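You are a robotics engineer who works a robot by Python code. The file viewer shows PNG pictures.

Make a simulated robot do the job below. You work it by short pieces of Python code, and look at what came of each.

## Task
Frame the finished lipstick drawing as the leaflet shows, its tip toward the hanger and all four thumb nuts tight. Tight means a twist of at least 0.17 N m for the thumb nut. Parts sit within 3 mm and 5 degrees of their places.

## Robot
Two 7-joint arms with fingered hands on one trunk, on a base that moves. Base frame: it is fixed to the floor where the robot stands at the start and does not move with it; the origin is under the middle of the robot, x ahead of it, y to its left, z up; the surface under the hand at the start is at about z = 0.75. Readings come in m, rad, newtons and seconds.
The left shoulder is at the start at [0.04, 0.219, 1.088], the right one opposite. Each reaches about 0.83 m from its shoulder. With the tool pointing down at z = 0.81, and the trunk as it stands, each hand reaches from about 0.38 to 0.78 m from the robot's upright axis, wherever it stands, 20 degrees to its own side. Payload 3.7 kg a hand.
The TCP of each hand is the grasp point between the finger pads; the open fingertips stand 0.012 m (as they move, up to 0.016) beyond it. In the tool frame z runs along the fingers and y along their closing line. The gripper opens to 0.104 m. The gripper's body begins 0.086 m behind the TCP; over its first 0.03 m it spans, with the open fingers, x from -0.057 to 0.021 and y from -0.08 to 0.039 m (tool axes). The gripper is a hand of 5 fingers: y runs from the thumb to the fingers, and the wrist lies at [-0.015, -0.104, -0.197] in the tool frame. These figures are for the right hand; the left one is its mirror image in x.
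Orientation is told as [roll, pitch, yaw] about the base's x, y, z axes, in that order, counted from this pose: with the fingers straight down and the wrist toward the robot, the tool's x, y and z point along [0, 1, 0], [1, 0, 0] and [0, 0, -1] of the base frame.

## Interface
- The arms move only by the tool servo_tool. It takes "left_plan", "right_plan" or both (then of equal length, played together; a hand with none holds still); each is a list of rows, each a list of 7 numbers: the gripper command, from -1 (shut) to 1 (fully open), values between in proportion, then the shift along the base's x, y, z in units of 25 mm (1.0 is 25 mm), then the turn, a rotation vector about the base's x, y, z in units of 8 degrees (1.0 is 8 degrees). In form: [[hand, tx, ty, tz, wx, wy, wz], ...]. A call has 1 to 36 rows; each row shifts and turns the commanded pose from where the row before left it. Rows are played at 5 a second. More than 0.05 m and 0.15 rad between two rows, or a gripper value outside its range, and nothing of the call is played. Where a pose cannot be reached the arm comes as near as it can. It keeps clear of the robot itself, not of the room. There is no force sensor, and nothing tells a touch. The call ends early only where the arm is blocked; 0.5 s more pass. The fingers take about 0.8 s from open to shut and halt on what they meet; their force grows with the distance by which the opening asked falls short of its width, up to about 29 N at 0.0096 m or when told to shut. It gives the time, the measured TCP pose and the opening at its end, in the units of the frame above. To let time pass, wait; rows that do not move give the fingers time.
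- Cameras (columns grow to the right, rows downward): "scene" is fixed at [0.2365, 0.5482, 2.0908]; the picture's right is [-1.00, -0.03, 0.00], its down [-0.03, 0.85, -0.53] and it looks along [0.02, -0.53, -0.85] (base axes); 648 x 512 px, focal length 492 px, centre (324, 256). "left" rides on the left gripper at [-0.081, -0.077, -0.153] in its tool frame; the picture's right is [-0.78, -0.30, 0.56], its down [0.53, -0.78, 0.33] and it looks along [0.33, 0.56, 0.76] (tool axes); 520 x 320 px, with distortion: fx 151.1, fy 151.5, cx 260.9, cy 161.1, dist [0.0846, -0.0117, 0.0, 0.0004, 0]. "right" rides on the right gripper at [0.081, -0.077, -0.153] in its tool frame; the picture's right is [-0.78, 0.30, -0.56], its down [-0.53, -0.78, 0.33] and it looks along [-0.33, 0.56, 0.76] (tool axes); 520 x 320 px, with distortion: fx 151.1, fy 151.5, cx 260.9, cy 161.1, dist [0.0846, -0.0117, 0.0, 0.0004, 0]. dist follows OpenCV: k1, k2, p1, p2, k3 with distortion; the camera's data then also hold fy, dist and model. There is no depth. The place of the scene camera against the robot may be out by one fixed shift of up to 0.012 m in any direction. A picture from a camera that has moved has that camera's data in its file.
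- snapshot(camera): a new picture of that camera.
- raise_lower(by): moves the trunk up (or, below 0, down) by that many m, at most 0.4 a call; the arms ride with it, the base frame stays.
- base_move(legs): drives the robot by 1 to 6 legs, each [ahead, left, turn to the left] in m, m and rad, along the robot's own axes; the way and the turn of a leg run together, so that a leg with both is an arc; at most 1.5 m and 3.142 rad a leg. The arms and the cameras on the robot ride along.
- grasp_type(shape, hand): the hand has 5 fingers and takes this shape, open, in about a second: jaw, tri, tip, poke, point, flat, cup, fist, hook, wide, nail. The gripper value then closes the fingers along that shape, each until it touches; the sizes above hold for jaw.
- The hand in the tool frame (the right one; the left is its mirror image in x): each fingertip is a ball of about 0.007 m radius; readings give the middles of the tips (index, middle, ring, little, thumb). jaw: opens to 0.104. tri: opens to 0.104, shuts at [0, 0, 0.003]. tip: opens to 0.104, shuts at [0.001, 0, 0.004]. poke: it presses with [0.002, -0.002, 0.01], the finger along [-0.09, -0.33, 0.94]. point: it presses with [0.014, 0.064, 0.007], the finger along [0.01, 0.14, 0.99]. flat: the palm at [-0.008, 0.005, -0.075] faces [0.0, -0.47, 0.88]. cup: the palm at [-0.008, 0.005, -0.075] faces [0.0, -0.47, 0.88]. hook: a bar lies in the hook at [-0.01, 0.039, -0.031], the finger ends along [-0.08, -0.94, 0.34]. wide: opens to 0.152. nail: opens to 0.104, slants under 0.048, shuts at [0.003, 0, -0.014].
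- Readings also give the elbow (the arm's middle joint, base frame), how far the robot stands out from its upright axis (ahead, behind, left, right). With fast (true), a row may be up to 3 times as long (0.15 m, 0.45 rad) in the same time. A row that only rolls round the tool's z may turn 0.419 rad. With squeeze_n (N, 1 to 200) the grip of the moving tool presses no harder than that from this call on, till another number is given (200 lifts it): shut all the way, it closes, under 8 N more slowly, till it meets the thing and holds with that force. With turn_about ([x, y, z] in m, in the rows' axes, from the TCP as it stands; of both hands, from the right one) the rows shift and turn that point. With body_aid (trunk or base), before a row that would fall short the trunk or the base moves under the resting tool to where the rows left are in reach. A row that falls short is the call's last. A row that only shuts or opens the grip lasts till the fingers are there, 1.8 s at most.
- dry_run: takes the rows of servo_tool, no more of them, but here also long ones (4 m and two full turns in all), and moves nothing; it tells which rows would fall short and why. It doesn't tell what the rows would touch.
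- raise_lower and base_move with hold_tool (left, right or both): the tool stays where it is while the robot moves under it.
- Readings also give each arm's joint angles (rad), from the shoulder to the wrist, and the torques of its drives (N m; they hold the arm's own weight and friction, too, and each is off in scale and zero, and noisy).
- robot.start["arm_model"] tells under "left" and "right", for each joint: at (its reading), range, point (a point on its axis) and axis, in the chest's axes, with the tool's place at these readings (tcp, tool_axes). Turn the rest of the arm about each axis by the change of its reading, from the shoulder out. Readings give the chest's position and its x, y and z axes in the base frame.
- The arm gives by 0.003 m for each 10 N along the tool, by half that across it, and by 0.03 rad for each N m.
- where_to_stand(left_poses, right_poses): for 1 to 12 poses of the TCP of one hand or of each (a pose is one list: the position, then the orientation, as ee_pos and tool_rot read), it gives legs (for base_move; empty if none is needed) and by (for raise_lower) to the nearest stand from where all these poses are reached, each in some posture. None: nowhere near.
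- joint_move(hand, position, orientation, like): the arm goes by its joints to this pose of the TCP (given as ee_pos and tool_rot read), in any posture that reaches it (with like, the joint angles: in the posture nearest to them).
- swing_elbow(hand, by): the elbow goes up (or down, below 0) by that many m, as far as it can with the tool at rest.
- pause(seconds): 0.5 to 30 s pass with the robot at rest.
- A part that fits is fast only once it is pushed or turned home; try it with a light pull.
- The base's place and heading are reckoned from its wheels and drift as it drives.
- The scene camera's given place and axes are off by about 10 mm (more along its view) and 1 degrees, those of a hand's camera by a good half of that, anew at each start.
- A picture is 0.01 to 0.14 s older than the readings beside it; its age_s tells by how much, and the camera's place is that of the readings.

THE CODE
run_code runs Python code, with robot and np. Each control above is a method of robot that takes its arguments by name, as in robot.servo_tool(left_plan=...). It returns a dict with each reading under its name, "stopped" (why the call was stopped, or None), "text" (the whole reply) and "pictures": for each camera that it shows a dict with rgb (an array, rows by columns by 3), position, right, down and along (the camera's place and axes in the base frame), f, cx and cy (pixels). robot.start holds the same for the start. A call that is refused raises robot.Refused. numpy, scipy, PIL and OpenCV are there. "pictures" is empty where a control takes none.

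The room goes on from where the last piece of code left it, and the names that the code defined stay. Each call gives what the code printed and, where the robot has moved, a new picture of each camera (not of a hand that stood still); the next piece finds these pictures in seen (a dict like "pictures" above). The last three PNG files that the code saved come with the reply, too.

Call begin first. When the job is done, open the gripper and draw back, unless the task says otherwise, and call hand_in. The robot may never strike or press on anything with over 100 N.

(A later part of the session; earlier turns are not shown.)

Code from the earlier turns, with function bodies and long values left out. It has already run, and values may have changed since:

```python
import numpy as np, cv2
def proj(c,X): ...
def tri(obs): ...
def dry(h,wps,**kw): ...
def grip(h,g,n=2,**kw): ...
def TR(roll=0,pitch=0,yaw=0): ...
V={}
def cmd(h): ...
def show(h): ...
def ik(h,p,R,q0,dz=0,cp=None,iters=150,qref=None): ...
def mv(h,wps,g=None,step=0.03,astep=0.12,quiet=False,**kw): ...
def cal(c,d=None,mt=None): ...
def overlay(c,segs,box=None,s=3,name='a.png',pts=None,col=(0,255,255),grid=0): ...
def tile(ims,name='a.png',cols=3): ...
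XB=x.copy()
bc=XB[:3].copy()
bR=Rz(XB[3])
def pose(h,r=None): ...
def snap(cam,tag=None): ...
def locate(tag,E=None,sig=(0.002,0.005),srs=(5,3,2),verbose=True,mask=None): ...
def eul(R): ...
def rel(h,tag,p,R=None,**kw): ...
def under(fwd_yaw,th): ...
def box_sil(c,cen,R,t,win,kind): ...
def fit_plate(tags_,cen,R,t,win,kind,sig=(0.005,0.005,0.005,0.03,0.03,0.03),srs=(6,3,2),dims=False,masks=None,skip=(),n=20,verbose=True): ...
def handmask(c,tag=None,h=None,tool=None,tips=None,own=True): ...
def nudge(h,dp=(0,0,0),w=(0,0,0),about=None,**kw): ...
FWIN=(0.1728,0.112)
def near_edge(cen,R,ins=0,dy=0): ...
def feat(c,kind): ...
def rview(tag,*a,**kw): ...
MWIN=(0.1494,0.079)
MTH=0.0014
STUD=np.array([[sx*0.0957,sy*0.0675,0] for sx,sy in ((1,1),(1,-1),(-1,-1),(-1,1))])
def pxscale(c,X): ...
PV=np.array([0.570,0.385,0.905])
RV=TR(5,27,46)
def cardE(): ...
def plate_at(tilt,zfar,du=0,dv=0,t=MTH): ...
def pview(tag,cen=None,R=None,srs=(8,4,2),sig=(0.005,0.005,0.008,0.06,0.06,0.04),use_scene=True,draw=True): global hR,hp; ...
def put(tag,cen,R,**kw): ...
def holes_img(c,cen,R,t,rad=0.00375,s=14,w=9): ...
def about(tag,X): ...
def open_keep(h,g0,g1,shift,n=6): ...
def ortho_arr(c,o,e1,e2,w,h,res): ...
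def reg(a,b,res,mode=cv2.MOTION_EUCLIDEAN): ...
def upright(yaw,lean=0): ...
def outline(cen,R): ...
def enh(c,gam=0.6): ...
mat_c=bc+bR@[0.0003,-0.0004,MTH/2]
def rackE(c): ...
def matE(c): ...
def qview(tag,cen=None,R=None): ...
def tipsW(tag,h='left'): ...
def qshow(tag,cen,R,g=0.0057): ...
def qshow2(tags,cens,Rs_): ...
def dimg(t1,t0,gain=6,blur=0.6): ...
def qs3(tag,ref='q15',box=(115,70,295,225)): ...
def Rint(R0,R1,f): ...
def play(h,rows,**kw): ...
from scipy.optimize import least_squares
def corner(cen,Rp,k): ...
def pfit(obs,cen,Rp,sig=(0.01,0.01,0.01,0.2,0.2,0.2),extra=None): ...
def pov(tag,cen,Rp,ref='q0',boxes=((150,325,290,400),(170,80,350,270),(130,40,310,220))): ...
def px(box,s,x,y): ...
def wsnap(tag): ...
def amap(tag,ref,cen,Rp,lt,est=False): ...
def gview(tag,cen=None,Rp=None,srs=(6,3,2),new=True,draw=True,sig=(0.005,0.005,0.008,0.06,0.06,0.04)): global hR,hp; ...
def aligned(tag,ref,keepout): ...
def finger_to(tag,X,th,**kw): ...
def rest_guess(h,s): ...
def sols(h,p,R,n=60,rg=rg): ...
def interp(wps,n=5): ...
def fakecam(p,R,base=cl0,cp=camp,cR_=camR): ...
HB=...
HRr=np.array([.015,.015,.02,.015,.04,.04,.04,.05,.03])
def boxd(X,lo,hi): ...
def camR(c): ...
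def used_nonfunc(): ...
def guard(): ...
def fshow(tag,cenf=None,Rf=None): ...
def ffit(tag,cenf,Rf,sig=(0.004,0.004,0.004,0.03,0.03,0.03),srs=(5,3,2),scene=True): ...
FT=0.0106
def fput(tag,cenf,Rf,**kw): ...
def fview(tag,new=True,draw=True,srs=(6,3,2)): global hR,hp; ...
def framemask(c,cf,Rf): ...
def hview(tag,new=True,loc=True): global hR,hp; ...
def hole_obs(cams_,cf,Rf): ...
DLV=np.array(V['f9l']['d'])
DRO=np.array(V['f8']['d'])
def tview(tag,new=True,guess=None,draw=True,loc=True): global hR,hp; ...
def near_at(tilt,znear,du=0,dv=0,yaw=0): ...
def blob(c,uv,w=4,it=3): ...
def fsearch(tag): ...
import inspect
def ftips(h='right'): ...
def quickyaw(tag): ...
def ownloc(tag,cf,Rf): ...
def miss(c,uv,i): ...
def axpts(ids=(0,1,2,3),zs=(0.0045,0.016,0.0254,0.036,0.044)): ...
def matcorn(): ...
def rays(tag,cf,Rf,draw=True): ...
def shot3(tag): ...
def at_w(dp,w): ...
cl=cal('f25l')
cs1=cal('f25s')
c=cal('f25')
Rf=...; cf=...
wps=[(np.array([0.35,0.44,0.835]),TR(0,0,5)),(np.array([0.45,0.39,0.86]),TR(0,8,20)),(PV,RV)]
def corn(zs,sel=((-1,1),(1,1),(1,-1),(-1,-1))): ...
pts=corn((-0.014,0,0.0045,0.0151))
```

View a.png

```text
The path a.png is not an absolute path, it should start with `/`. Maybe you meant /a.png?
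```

```python
import os; print(os.getcwd())
tile([overlay(enh(cl),[],(225,0,275,50),12,None,pts=proj(cl,pts)),overlay(enh(cl),[],(280,90,330,140),12,None,pts=proj(cl,pts)),overlay(enh(c),[],(190,160,250,220),10,None,pts=proj(c,pts))],'b.png',3)
```

```text
/workdir/runs/start0
at 575 s; pictures: b.png
```

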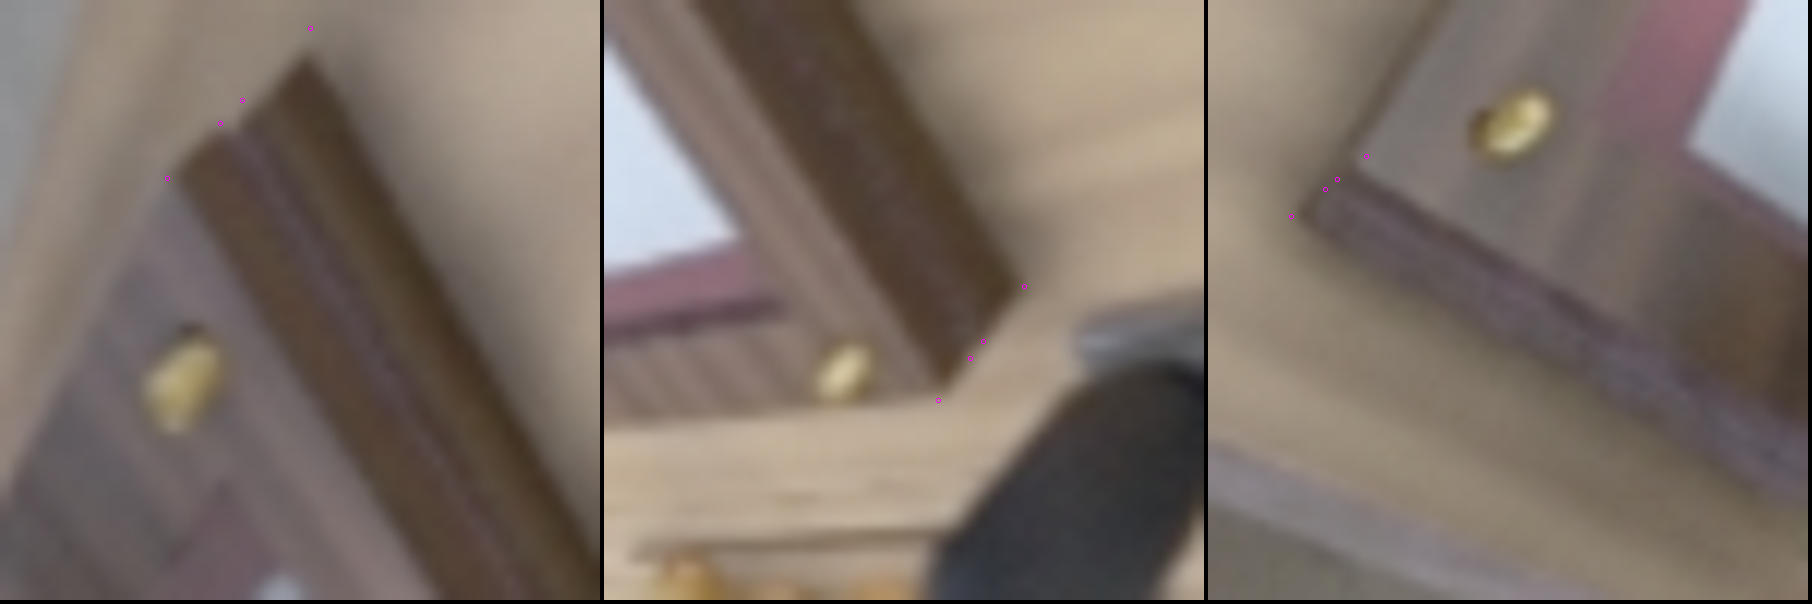

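```python
wps=[(np.array([0.35,0.44,0.835]),TR(0,0,5)),(np.array([0.45,0.39,0.86]),TR(0,8,20)),(PV,RV)]
r_=dry('right',wps); print(r_ if isinstance(r_,str) else type(r_))
mv('right',wps,step=0.02,astep=0.08)
snap('right','n0'); c=cal('n0'); V['n0']['d']=DRO.copy(); c=cal('n0'); print(c['position'])
NUT=np.array([[0.6355,0.5215,0.773],[0.6322,0.4711,0.773],[0.6355,0.4312,0.773],[0.626,0.4006,0.773]])
uv=proj(c,NUT); print(uv)
x0,y0=(uv.min(0)-25).astype(int); x1,y1=(uv.max(0)+25).astype(int)
overlay(enh(c),[],(x0,y0,x1,y1),9,'a.png',pts=uv)
```

```text
every row is in reach
right fingertips at the last pose, as now bent (base frame): [[0.685, 0.164, 0.892], [0.692, 0.149, 0.891], [0.7, 0.129, 0.957], [0.705, 0.119, 0.962], [0.649, 0.139, 0.914]]
right p [0.5684 0.3844 0.9045] rpy [ 5.  27.  45.9] err [-1.6 -0.6 -0.5 -0.   0.1 -0.2] open 0.0331 q [ 1.66  0.61 -1.62  0.96  1.69 -1.43  0.07] t 579.7
[0.519  0.4436 1.088 ]
[[259.1954 108.7017]
 [262.901  132.5569]
 [268.2087 150.212 ]
 [267.2562 164.6842]]
at 580 s; pictures: scene, right, a.png
```

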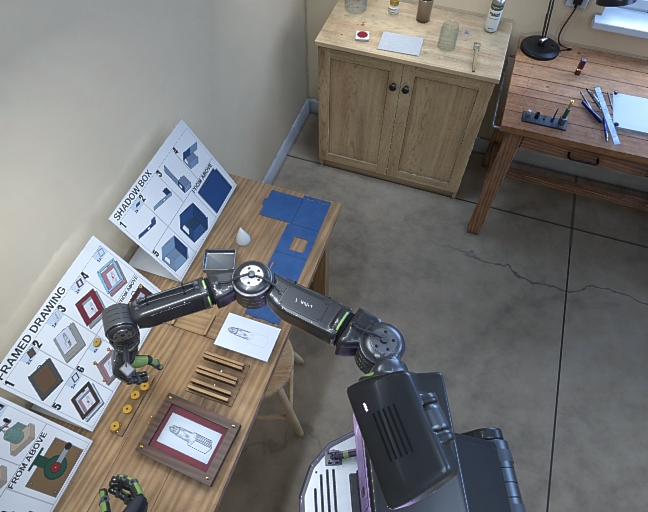

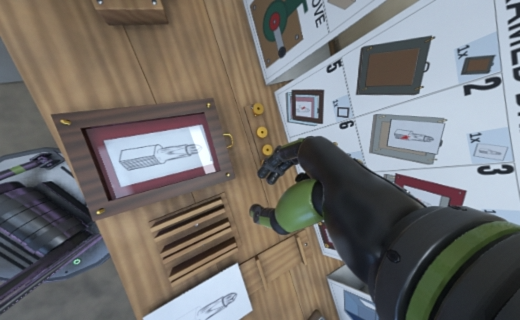

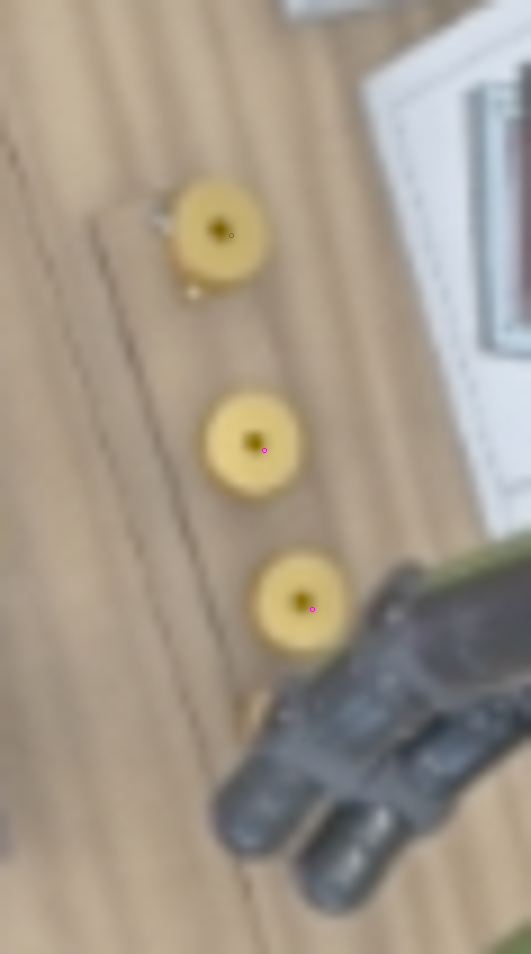

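```python
q0=np.array([1.54,0.4,-1.86,2.08,0.83,-1.75,2.15])
SW=bc+STUD@bR.T
for name,P_ in [('nut%d'%(i+1),NUT[i]) for i in range(4)]+[(n_,SW[i]+[0,0,0.03]) for i,n_ in enumerate(('FL','FR','NR','NL'))]:
    ok=[]
    for sgn in (1,-1):
        q=ik('right',P_,TR(0,0,30),q0)[0]
        for yw in range(30,sgn*200,sgn*10):
            q,ep,er,el=ik('right',P_,TR(0,0,yw),q)
            if ep>0.001 or er>0.01: break
            ok.append((yw,np.round(q,2),np.round(el,2)))
    ok.sort(key=lambda t:t[0]); print(name,np.round(P_,3),ok[0] if ok else None,ok[-1] if ok else None)
print([j['range'] for j in robot.start['arm_model']['right']['joints']] if 'joints' in robot.start['arm_model']['right'] else robot.start['arm_model']['right'].keys())
```

```text
nut1 [0.636 0.522 0.773] (-20, array([ 1.32, -0.08, -1.15,  0.23,  0.46, -1.18,  1.29]), array([0.31, 0.36, 1.02])) (60, array([ 1.23,  0.21, -0.87,  0.45,  1.19, -0.94, -0.55]), array([0.35, 0.27, 1.  ]))
nut2 [0.632 0.471 0.773] (-40, array([ 1.31, -0.02, -1.17,  0.3 ,  0.46, -1.4 ,  1.57]), array([0.32, 0.34, 1.02])) (80, array([ 1.32,  0.19, -0.61,  0.13,  1.24, -1.13, -1.22]), array([0.35, 0.28, 1.03]))
nut3 [0.636 0.431 0.773] (-50, array([ 1.3 ,  0.07, -1.21,  0.38,  0.51, -1.51,  1.7 ]), array([0.33, 0.32, 1.02])) (80, array([ 1.2 ,  0.35, -0.69,  0.43,  1.33, -1.19, -1.11]), array([0.36, 0.22, 1.  ]))
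nut4 [0.626 0.401 0.773] (-60, array([ 1.31,  0.16, -1.36,  0.51,  0.68, -1.63,  1.88]), array([0.35, 0.29, 1.02])) (90, array([ 1.21,  0.39, -0.69,  0.38,  1.4 , -1.32, -1.33]), array([0.36, 0.21, 1.  ]))
FL [0.537 0.536 0.796] (-50, array([ 1.39, -0.06, -1.55,  0.6 ,  0.86, -1.71,  2.  ]), array([0.32, 0.35, 1.04])) (110, array([ 1.25,  0.21, -0.93,  0.53,  1.54, -1.37, -1.3 ]), array([0.35, 0.27, 1.01]))
FR [0.539 0.401 0.796] (-110, array([ 1.42,  0.07, -1.66,  0.36,  1.32, -1.97,  2.65]), array([0.34, 0.32, 1.04])) (140, array([ 1.31,  0.39, -1.14,  0.47,  1.78, -1.72, -1.9 ]), array([0.37, 0.22, 1.02]))
NR [0.348 0.398 0.796] (-50, array([ 1.67,  0.39, -2.02,  1.96,  1.36, -1.78,  2.93]), array([0.37, 0.22, 1.11])) (190, array([ 1.37,  0.61, -1.58,  1.49,  2.01, -1.68, -1.96]), array([0.37, 0.15, 1.04]))
NL [0.346 0.533 0.796] (-70, array([ 1.66, -0.08, -2.06,  1.25,  1.71, -1.77,  2.97]), array([0.32, 0.36, 1.11])) (190, array([ 1.36,  0.16, -1.52,  0.98,  1.97, -1.75, -2.  ]), array([0.35, 0.29, 1.03]))
dict_keys(['at', 'range', 'point', 'axis', 'slides', 'tcp', 'tool_axes'])
at 580 s; pictures: none, as the robot has not moved
```

```python
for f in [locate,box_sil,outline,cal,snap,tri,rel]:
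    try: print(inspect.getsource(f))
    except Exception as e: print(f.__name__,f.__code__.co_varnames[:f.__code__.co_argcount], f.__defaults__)
print(XB,MWIN,MTH,mat_c,bc)
Rn=TR(0,0,15)
mv('right',[(np.array([0.59,0.45,0.875]),TR(0,5,25)),(np.array([0.61,0.465,0.835]),Rn)],g=-0.2,step=0.02,astep=0.08)
snap('right','n1'); snap('left','n1l'); V['n1']['d']=DRO.copy(); V['n1l']['d']=DLV.copy(); c=cal('n1')
print(np.round(ftips()*1000,1))
uv=proj(c,NUT); overlay(enh(c),[],(160,60,360,230),6,'a.png',pts=np.r_[uv,proj(c,corn((0.0151,)))])
```

```text
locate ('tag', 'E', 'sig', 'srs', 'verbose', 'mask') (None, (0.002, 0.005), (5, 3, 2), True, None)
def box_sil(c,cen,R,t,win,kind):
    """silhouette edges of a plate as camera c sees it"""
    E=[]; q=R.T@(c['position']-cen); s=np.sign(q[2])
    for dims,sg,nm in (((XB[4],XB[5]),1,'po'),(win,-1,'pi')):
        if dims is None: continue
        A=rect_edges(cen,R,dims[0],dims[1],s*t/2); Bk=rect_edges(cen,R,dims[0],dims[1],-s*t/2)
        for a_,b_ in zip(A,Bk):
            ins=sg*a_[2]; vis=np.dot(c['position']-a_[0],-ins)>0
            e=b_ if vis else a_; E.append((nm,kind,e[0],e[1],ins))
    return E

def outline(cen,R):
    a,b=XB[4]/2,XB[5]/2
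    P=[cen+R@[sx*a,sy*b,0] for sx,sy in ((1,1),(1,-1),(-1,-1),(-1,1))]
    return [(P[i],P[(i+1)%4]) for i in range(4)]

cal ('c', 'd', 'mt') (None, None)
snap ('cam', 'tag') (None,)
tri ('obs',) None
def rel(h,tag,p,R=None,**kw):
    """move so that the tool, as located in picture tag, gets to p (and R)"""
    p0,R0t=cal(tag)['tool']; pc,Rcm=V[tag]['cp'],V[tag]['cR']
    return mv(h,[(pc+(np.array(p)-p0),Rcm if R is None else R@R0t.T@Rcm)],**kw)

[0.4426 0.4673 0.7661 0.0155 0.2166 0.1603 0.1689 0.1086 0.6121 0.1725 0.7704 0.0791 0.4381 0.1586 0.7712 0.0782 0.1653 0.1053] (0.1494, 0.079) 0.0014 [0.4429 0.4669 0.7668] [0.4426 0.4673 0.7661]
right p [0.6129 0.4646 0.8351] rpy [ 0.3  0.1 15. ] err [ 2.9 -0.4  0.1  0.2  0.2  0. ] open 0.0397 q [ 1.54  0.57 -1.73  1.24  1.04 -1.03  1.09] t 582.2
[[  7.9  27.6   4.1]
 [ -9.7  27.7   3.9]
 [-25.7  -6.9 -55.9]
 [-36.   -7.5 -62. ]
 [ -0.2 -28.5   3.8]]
at 582 s; pictures: scene, right, a.png
```

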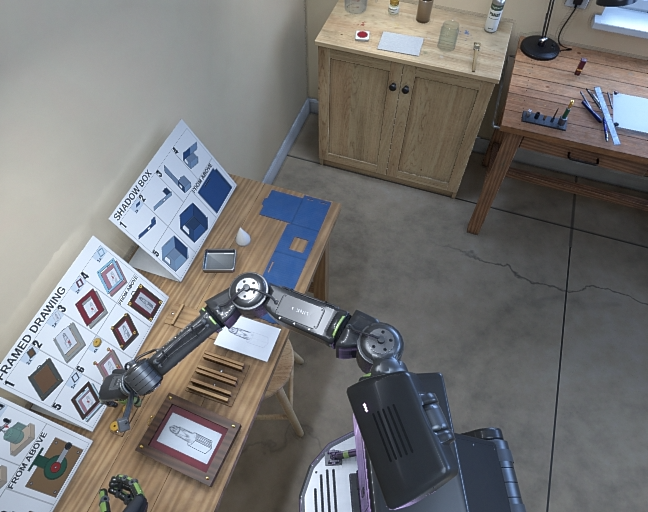

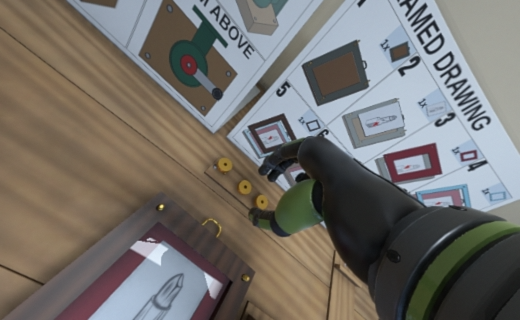

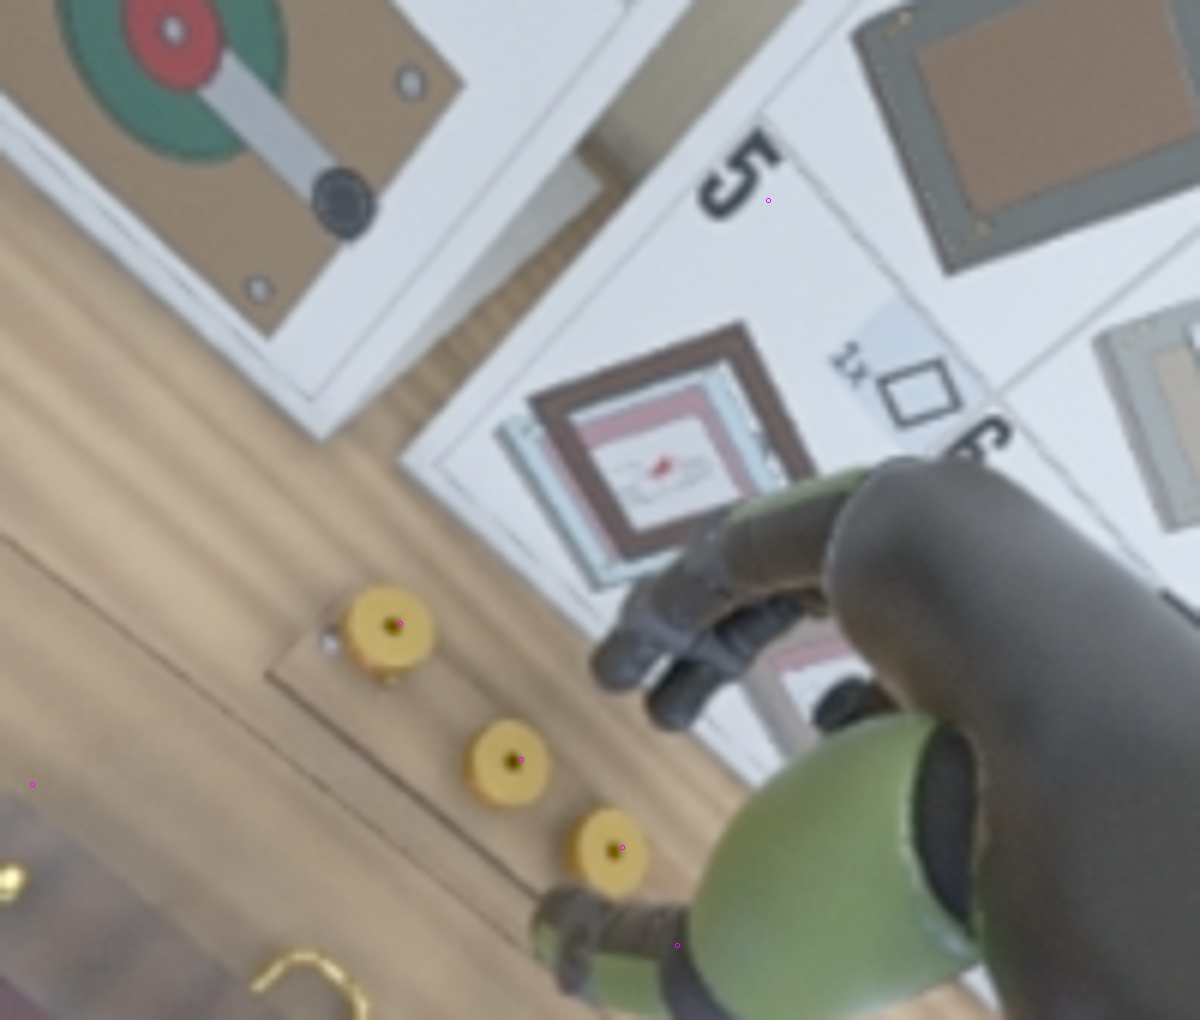

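```python
def asmE(c):
    E=box_sil(c,bc+[0,0,(0.0151-0.012)/2],bR,0.0271,None,'dark')
    E=[e for e in E if e[2][2]>bc[2]]                      # only top edges of the frame seen against the table
    return E+[e for e in matE(c) if e[0]=='pi']
def hloc(tag,h='right',sig=(0.003,0.005),extra=None,verbose=True):
    V[tag]['d']=(DRO if h=='right' else DLV).copy(); c=cal(tag); m=handmask(c,tag)
    if extra is not None: m=m|extra
    _=locate(tag,E=asmE(c),sig=sig,mask=m,verbose=verbose); return cal(tag)
c0=hloc('n0'); c1=hloc('n1')
for i in range(3):
    ob=[(c_x,blob(c_x,proj(c_x,NUT[i])[0],3,it=6)[0]) for c_x in (c0,c1)]
    print(i,[np.round(o[1],1) for o in ob],tri(ob))
tile([overlay(enh(c0),[],(40,85,290,230),4,None,pts=np.r_[proj(c0,NUT),proj(c0,axpts(zs=(0.0151,0.0254))),proj(c0,corn((0.0151,)))]),overlay(enh(c1),[],(60,140,290,320),4,None,pts=np.r_[proj(c1,NUT),proj(c1,axpts(zs=(0.0151,0.0254))),proj(c1,corn((0.0151,)))])],'a.png',2)
```

```text
fit n 136 inl 0.98 med 0.13 sd [0.5 0.6 0.7 3.3 3.1 1.3]
   n0 d mm [ 0.3 -1.2 -0.6] deg [ 0.01  0.21 -0.07]
  fit n 50 inl 0.94 med 0.17 sd [0.3 0.4 0.7 4.5 4.6 1.9]
   n1 d mm [1.  0.  2.1] deg [0.17 0.26 0.26]
0 [array([258. , 108.1]), array([225. , 163.9])] (array([0.6351, 0.5206, 0.7746]), [array([ 0.4, -0.4]), array([-0.2,  0.6])])
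1 [array([261.8, 131.7]), array([245. , 186.5])] (array([0.6319, 0.4711, 0.7747]), [array([ 0.3, -0.3]), array([-0.2,  0.5])])
2 [array([267.1, 149.4]), array([261.8, 201.4])] (array([0.6349, 0.4313, 0.7747]), [array([ 0.3, -0.2]), array([-0.1,  0.4])])
at 582 s; pictures: none, as the robot has not moved
```

```python
NUT[:3]=[[0.6351,0.5207,0.774],[0.6320,0.4711,0.774],[0.6350,0.4313,0.774]]; NUT[3,2]=0.774
rel('right','n1',NUT[1]+[-0.0008,0,0.026],Rn,step=0.01)
snap('right','n2'); snap('left','n2l'); V['n2l']['d']=DLV.copy(); c=hloc('n2'); cl=cal('n2l'); print(c['tool'][0],eul(c['tool'][1]))
F=c['tool'][0]+ftips()@c['tool'][1].T
tile([overlay(enh(c),[],(200,130,320,240),7,None,pts=np.r_[proj(c,NUT),proj(c,F[[0,1,4]])]),overlay(enh(cl),[],(240,110,330,190),9,None,pts=np.r_[proj(cl,NUT),proj(cl,F[[0,1,4]])])],'a.png',2)
```

```text
right p [0.63   0.4704 0.7985] rpy [-0.3 -0.2 14.8] err [ 1.3 -0.9  0.6  0.1  0.1  0.1] open 0.0397 q [ 1.47  0.5  -1.73  1.09  1.01 -0.95  1.05] t 583.5
  fit n 35 inl 1.00 med 0.11 sd [0.2 0.3 1.  4.9 4.8 1.9]
   n2 d mm [-0.4  0.5  2.6] deg [0.05 0.07 0.14]
[0.629  0.4713 0.8008] [179.8    0.27 104.9 ]
at 584 s; pictures: scene, right, a.png
```

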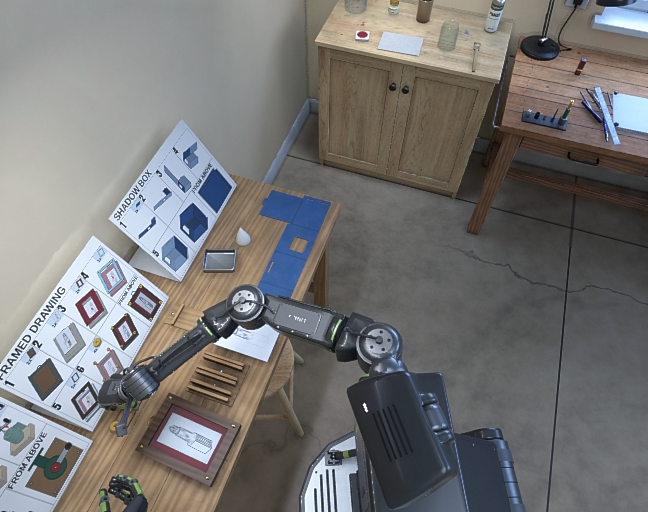

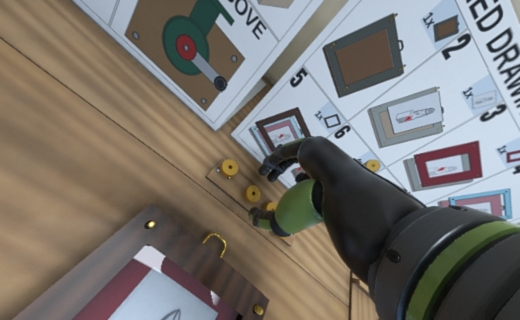

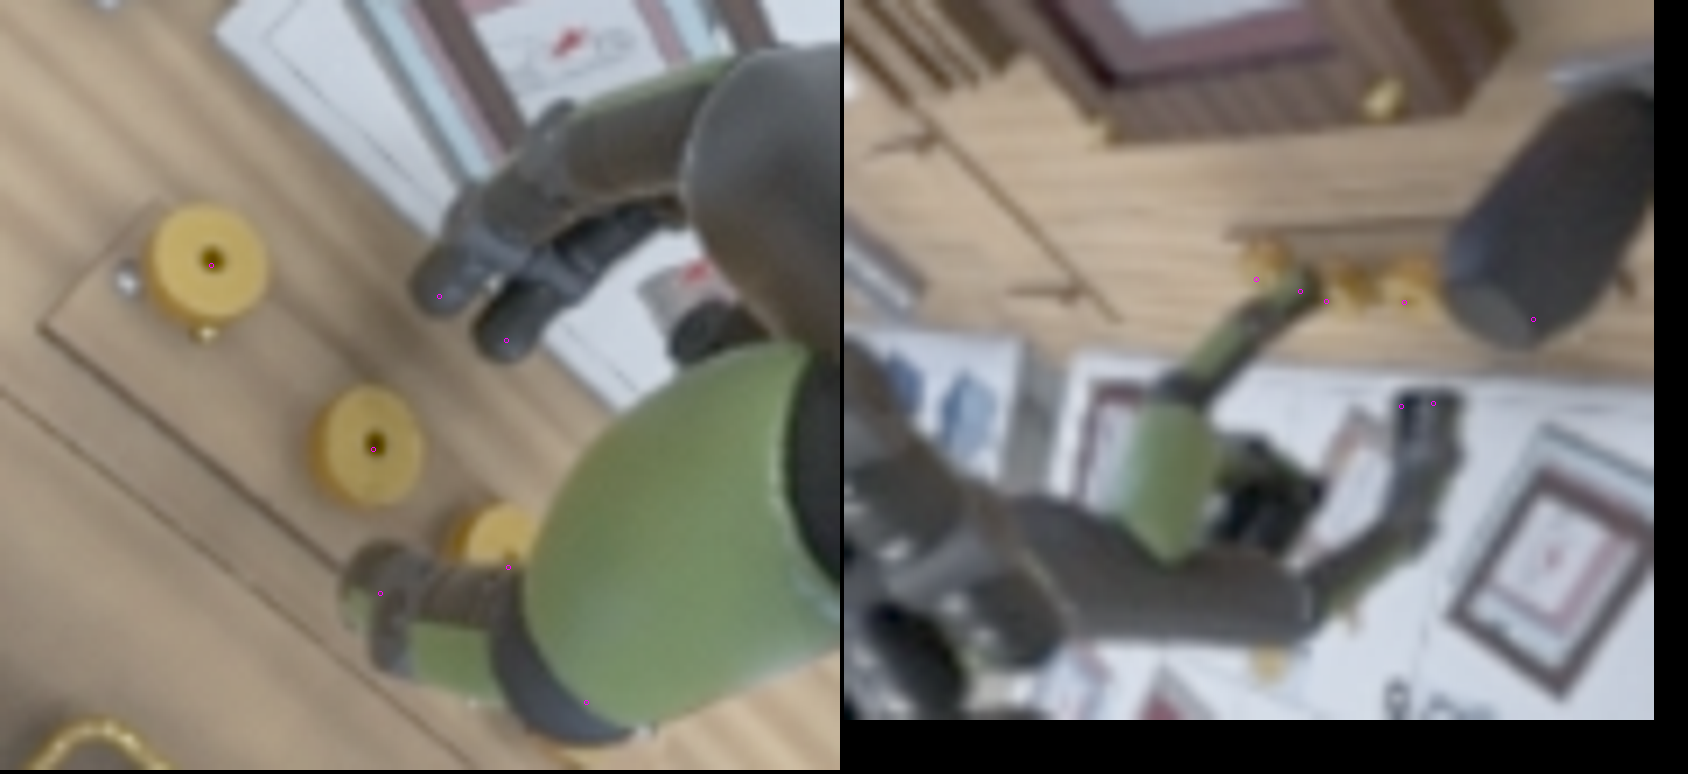

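```python
from scipy.ndimage import map_coordinates
from scipy.spatial import ConvexHull
def yel(c):
    g=np.asarray(c['rgb']).astype(np.float32); return (g[...,0]-g[...,2])/(g[...,0]+g[...,1]+g[...,2]+30)
def cyl_sil(c,topc,ax,r,hh,n=48):
    """points on the outline of a cylinder (top centre topc, axis ax up), with outward normals in the picture"""
    e1=np.cross(ax,[0,1,0.]); e1/=np.linalg.norm(e1); e2=np.cross(ax,e1); a=np.linspace(0,2*np.pi,n,endpoint=False)
    ring=r*(np.outer(np.cos(a),e1)+np.outer(np.sin(a),e2)); A=proj(c,topc+ring); Bq=proj(c,topc-hh*ax+ring)
    t=np.roll(A,-1,0)-np.roll(A,1,0); nn=np.c_[t[:,1],-t[:,0]]; nn/=np.linalg.norm(nn,axis=1)[:,None]; nn*=np.sign(((A-A.mean(0))*nn).sum(1))[:,None]
    useB=((Bq-A)*nn).sum(1)>0
    return np.where(useB[:,None],Bq,A),nn,useB
def nut_edges(c,topc,ax,r,hh,sr=3.0):
    Y=yel(c); L=np.asarray(c['rgb']).astype(np.float32).mean(2); P_,nn,useB=cyl_sil(c,topc,ax,r,hh); s=np.arange(-sr,sr+0.01,0.25); out=[]
    for k in range(len(P_)):
        q=P_[k]+np.outer(s,nn[k]); y=map_coordinates(Y,[q[:,1],q[:,0]],order=1); l=map_coordinates(L,[q[:,1],q[:,0]],order=1)
        hi,lo=y[:4].mean(),y[-4:].mean()
        if hi<0.2 or hi-lo<0.07: continue
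        j=np.where((y[:-1]>=(hi+lo)/2)&(y[1:]<(hi+lo)/2))[0]
        if len(j)!=1: continue
        j=j[0]; sj=s[j]+0.25*(y[j]-(hi+lo)/2)/(y[j]-y[j+1]); out.append((k,P_[k]+sj*nn[k],lo,l[-4:].mean()/l[:4].mean()))
    return out
def nutfit(cams,topc,r=0.012,hh=0.008,ax=np.array([0,0,1.]),sig=(0.004,0.004,0.0005,0.0002,0.0003),srs=(4,3,2.5),verbose=True,nofinger=True):
    x0=np.r_[topc,r,hh]; x=x0.copy(); sig=np.array(sig)
    for sr in srs:
        ob=[(c,[o for o in nut_edges(c,x[:3],ax,x[3],x[4],sr) if (o[2]>0.035 or not nofinger)]) for c in cams]
        def res(z):
            o_=[]
            for c,E in ob:
                if not E: continue
                P_,nn,_b=cyl_sil(c,z[:3],ax,z[3],z[4]); k=[e[0] for e in E]; o_.append(((np.array([e[1] for e in E])-P_[k])*nn[k]).sum(1)/0.3)
            return np.concatenate(o_+[(z-x0)/sig])
        s=least_squares(res,x,x_scale=sig,loss='soft_l1'); x=s.x
    if verbose: print('   nut',np.round(x*1000,1),'n',[len(E) for c,E in ob],'rms',round(0.3*np.sqrt(np.mean(s.fun[:-5]**2)),2))
    return x
for i in (0,1):
    for cams_ in ([c0],[c1],[c]): x=nutfit(cams_,NUT[i],sig=(0.004,0.004,0.0001,0.002,0.004))
    x=nutfit([c0,c1,c],NUT[i],sig=(0.004,0.004,0.004,0.002,0.004))
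P_,nn,_b=cyl_sil(c,x[:3],np.array([0,0,1.]),x[3],x[4])
Yi=dict(c); Yi['rgb']=np.clip(np.dstack([yel(c)]*3)*600,0,255).astype(np.uint8)
tile([overlay(enh(c),[],(215,150,285,220),10,None,pts=P_),overlay(Yi,[],(215,150,285,220),10,None,pts=P_)],'a.png',2)
```

```text
nut [634.4 519.2 774.   11.8   9.8] n [48] rms 0.25
   nut [635.6 520.7 774.   12.5   6.2] n [46] rms 0.19
   nut [635.1 521.1 774.   12.4   4.2] n [46] rms 0.18
   nut [637.  520.5 770.6  12.5   5.6] n [48, 46, 45] rms 0.38
   nut [631.1 470.1 774.   13.8   5.2] n [48] rms 0.13
   nut [633.6 471.3 774.   12.6   8.2] n [48] rms 0.19
   nut [633.5 471.4 774.   11.9   8.6] n [48] rms 0.21
   nut [633.7 470.9 772.   12.9   5.8] n [48, 48, 48] rms 0.4
at 584 s; pictures: a.png
```

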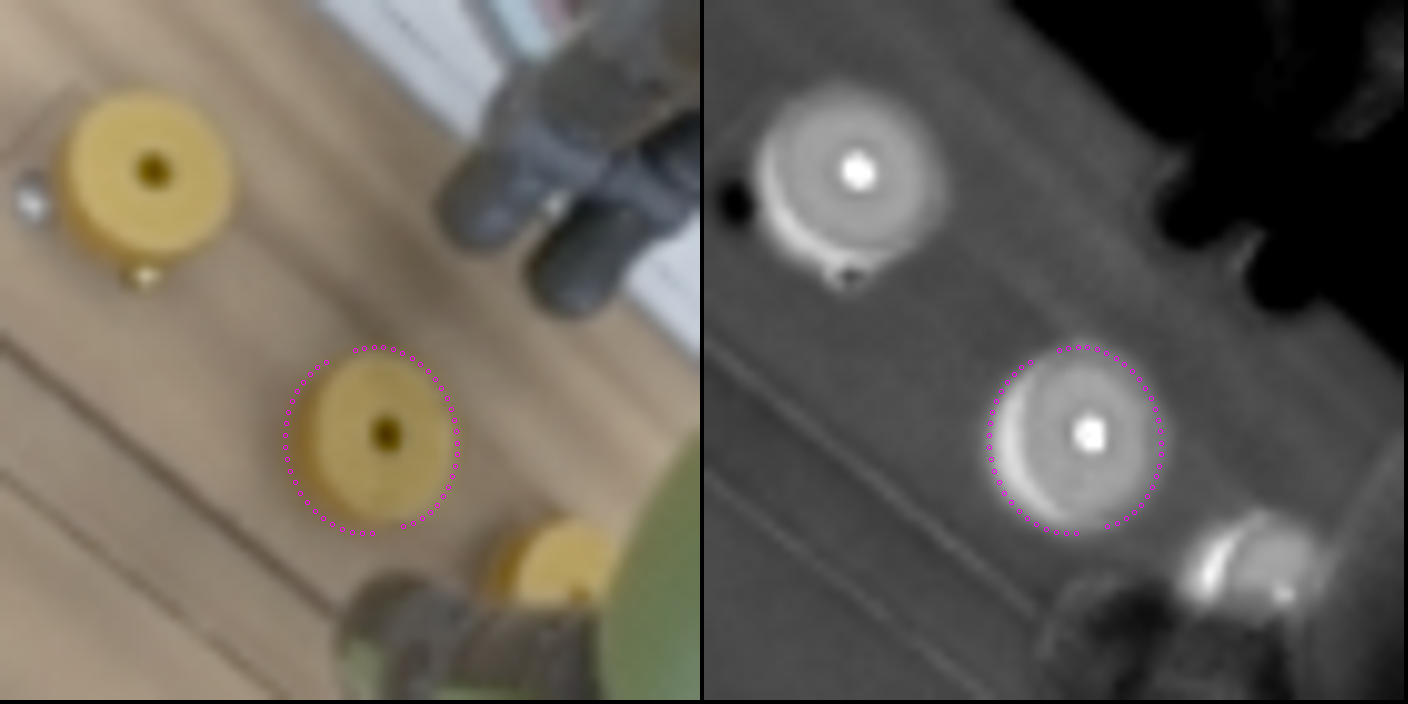

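```python
rel('right','n2',np.array([0.6325,0.4712,0.792]),Rn,step=0.005,quiet=True)
nudge('right',(0,0,-0.017),step=0.004)
def nview(tag,box=(225,140,305,230),lbox=(240,110,330,190),pts=None,loc=True):
    snap('right',tag); snap('left',tag+'l'); V[tag+'l']['d']=DLV.copy(); V[tag]['d']=DRO.copy()
    c=hloc(tag) if loc else cal(tag); cl=cal(tag+'l'); print('   tool',np.round(c['tool'][0],4),'read',np.round(pose('right')[0],4))
    F=c['tool'][0]+ftips()@c['tool'][1].T; P_=F[[0,1,4]] if pts is None else np.r_[F[[0,1,4]],pts]
    tile([overlay(enh(c),[],box,8,None,pts=proj(c,P_)),overlay(enh(cl),[],lbox,9,None,pts=proj(cl,P_))],'a.png',2); return c,cl
c,cl=nview('n3',pts=NUT); x=nutfit([c],NUT[1],sig=(0.004,0.004,0.0001,0.0002,0.001)); print('in tool',np.round(1000*c['tool'][1].T@(x[:3]-c['tool'][0]),1))
```

```text
fit n 25 inl 1.00 med 0.07 sd [0.1 3.  1.  4.9 4.8 2.1]
   n3 d mm [ 0.7 -0.   0.7] deg [0.02 0.02 0.02]
   tool [0.6331 0.4708 0.7735] read [0.6327 0.4704 0.7734]
   nut [632.6 471.5 774.   12.    7.8] n [47] rms 0.33
in tool [ 0.8 -0.3 -0.6]
at 586 s; pictures: scene, right, a.png
```

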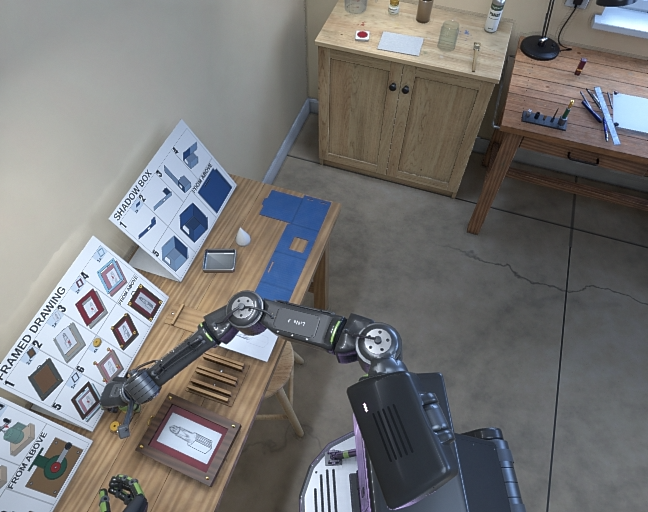

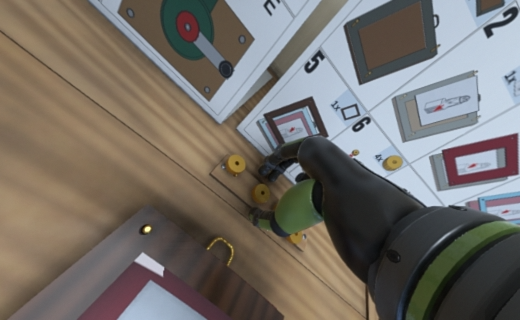

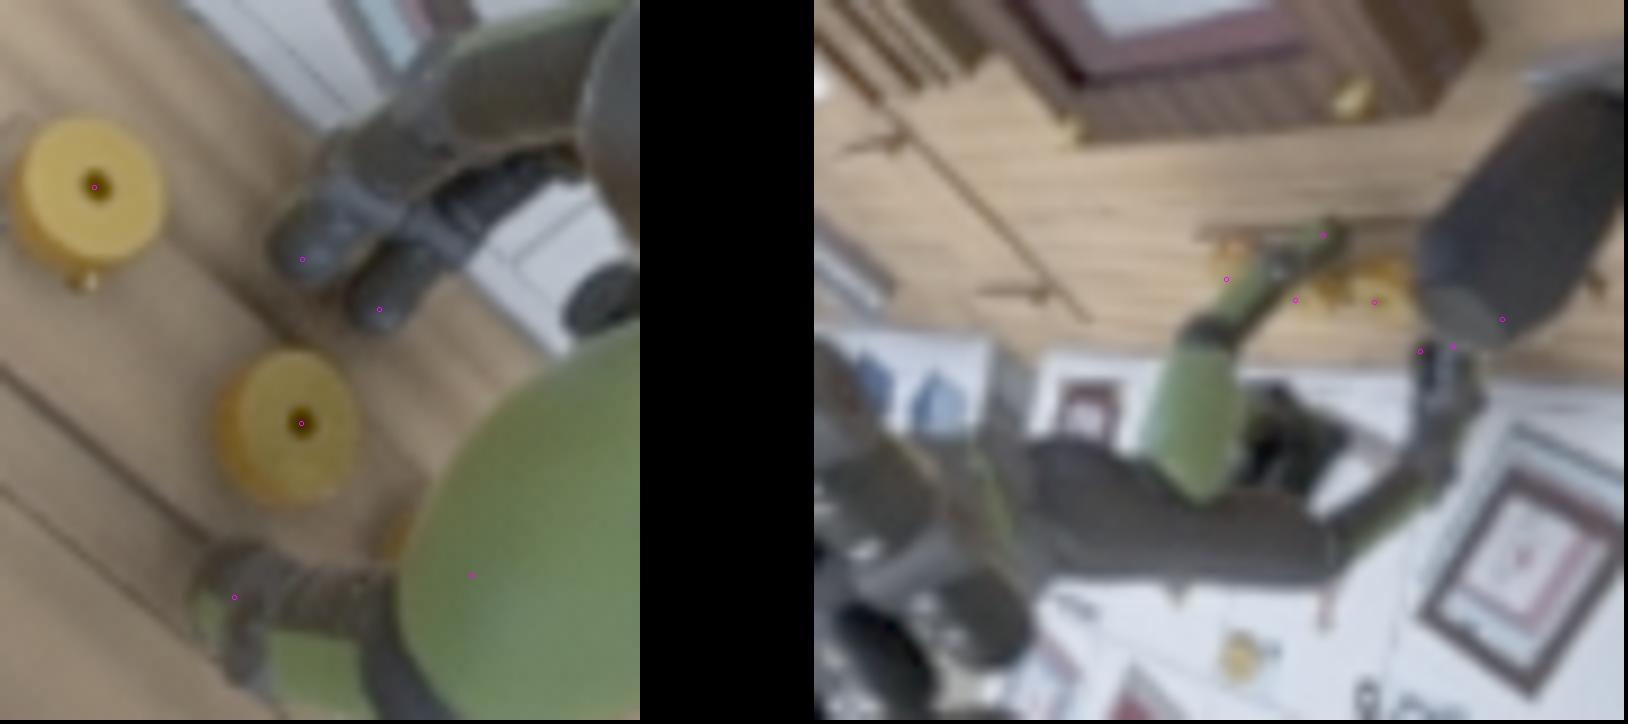

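```python
grip('right',-1,4,squeeze_n=8); print(np.round(ftips()*1000,1))
c,cl=nview('n4',pts=NUT); x=nutfit([c],NUT[1],sig=(0.004,0.004,0.0001,0.0002,0.001)); print('in tool',np.round(1000*c['tool'][1].T@(x[:3]-c['tool'][0]),1))
```

```text
right p [0.6327 0.4704 0.7732] rpy [-0.3 -0.2 14.8] err [ 0.4 -0.8  1.1 -0.1 -0.2 -0. ] open 0.0185 q [ 1.42  0.48 -1.72  1.03  0.99 -0.9   1.04] t 587.7
[[  7.4  13.1   2.6]
 [ -8.8  13.5   4. ]
 [-25.   -7.3 -59.1]
 [-36.8  -7.7 -65.1]
 [  0.  -18.3   2.7]]
  fit n 25 inl 0.96 med 0.11 sd [0.1 3.  1.  4.9 4.8 2.1]
   n4 d mm [0.6 0.  0.4] deg [0.02 0.01 0.05]
   tool [0.633  0.4708 0.773 ] read [0.6327 0.4704 0.7732]
   nut [633.9 471.9 774.   11.8   7.5] n [31] rms 0.31
in tool [ 0.8  1.1 -1. ]
at 588 s; pictures: scene, right, a.png
```

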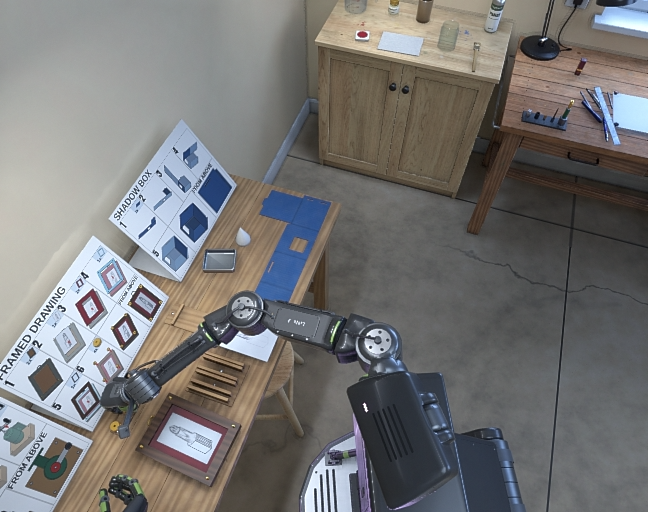

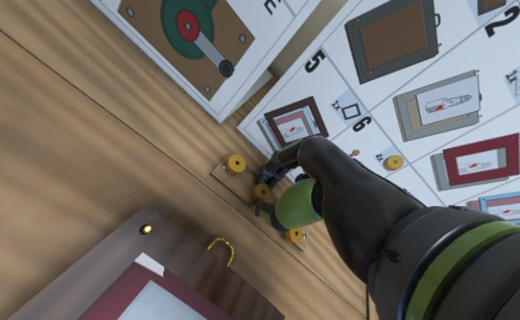

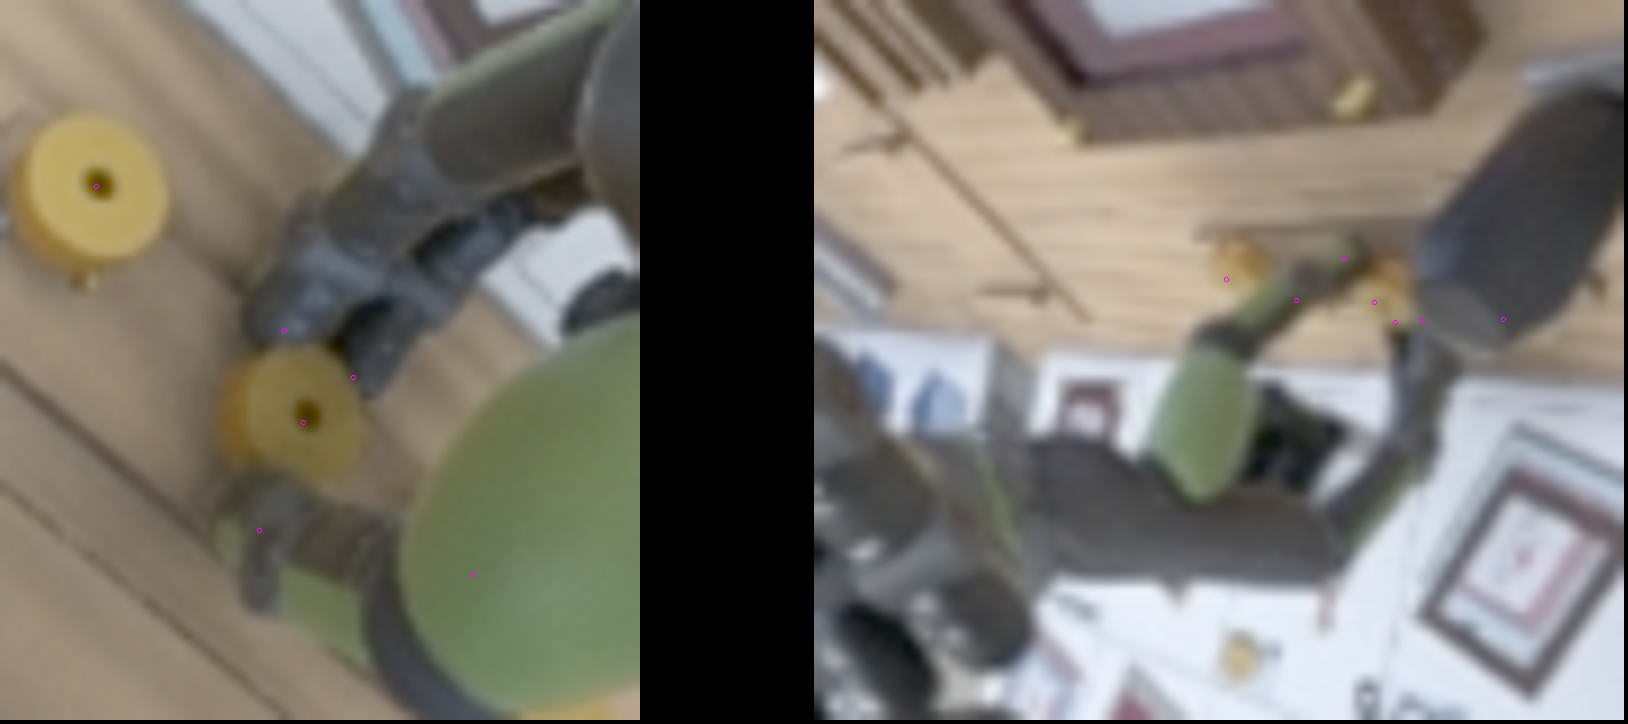

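```python
nudge('right',(0,0,0.012),step=0.004); nudge('right',(-0.01,0,0.035),step=0.008)
c,cl=nview('n5'); print(np.round(ftips()*1000,1))
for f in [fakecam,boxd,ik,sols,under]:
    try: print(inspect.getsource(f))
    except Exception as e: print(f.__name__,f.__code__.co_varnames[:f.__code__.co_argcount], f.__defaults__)
print(np.round(HB,3),HRr); show('left')
```

```text
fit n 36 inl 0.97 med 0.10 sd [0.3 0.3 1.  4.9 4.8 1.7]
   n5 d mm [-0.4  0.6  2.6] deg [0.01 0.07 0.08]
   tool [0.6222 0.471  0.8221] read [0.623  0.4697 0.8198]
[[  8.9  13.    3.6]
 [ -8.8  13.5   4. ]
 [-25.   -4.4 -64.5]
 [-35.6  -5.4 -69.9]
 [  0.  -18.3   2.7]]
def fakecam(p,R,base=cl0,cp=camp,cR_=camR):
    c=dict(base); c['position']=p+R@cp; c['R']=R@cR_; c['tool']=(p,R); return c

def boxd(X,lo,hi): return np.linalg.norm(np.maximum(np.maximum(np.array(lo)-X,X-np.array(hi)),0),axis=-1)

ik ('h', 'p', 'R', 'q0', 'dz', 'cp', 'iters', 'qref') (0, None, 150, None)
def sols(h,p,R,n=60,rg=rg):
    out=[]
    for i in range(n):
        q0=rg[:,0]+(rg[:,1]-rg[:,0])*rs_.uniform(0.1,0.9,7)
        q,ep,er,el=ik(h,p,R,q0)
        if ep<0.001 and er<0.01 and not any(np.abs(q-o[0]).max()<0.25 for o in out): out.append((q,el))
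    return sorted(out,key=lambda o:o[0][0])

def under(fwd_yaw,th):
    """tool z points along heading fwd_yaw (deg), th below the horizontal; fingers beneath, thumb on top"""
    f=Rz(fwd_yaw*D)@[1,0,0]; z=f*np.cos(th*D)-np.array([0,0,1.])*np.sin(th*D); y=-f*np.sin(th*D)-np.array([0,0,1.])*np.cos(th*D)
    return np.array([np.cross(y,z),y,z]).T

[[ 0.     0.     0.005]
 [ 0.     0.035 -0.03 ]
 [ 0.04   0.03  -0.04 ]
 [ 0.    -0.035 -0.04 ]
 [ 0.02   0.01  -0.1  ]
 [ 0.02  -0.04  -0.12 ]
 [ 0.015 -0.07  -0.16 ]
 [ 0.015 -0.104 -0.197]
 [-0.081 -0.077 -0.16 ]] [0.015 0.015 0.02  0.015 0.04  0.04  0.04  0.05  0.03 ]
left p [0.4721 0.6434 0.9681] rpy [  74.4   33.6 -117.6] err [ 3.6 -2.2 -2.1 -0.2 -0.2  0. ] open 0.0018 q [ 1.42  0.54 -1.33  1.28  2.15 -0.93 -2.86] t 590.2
at 590 s; pictures: scene, right, a.png
```

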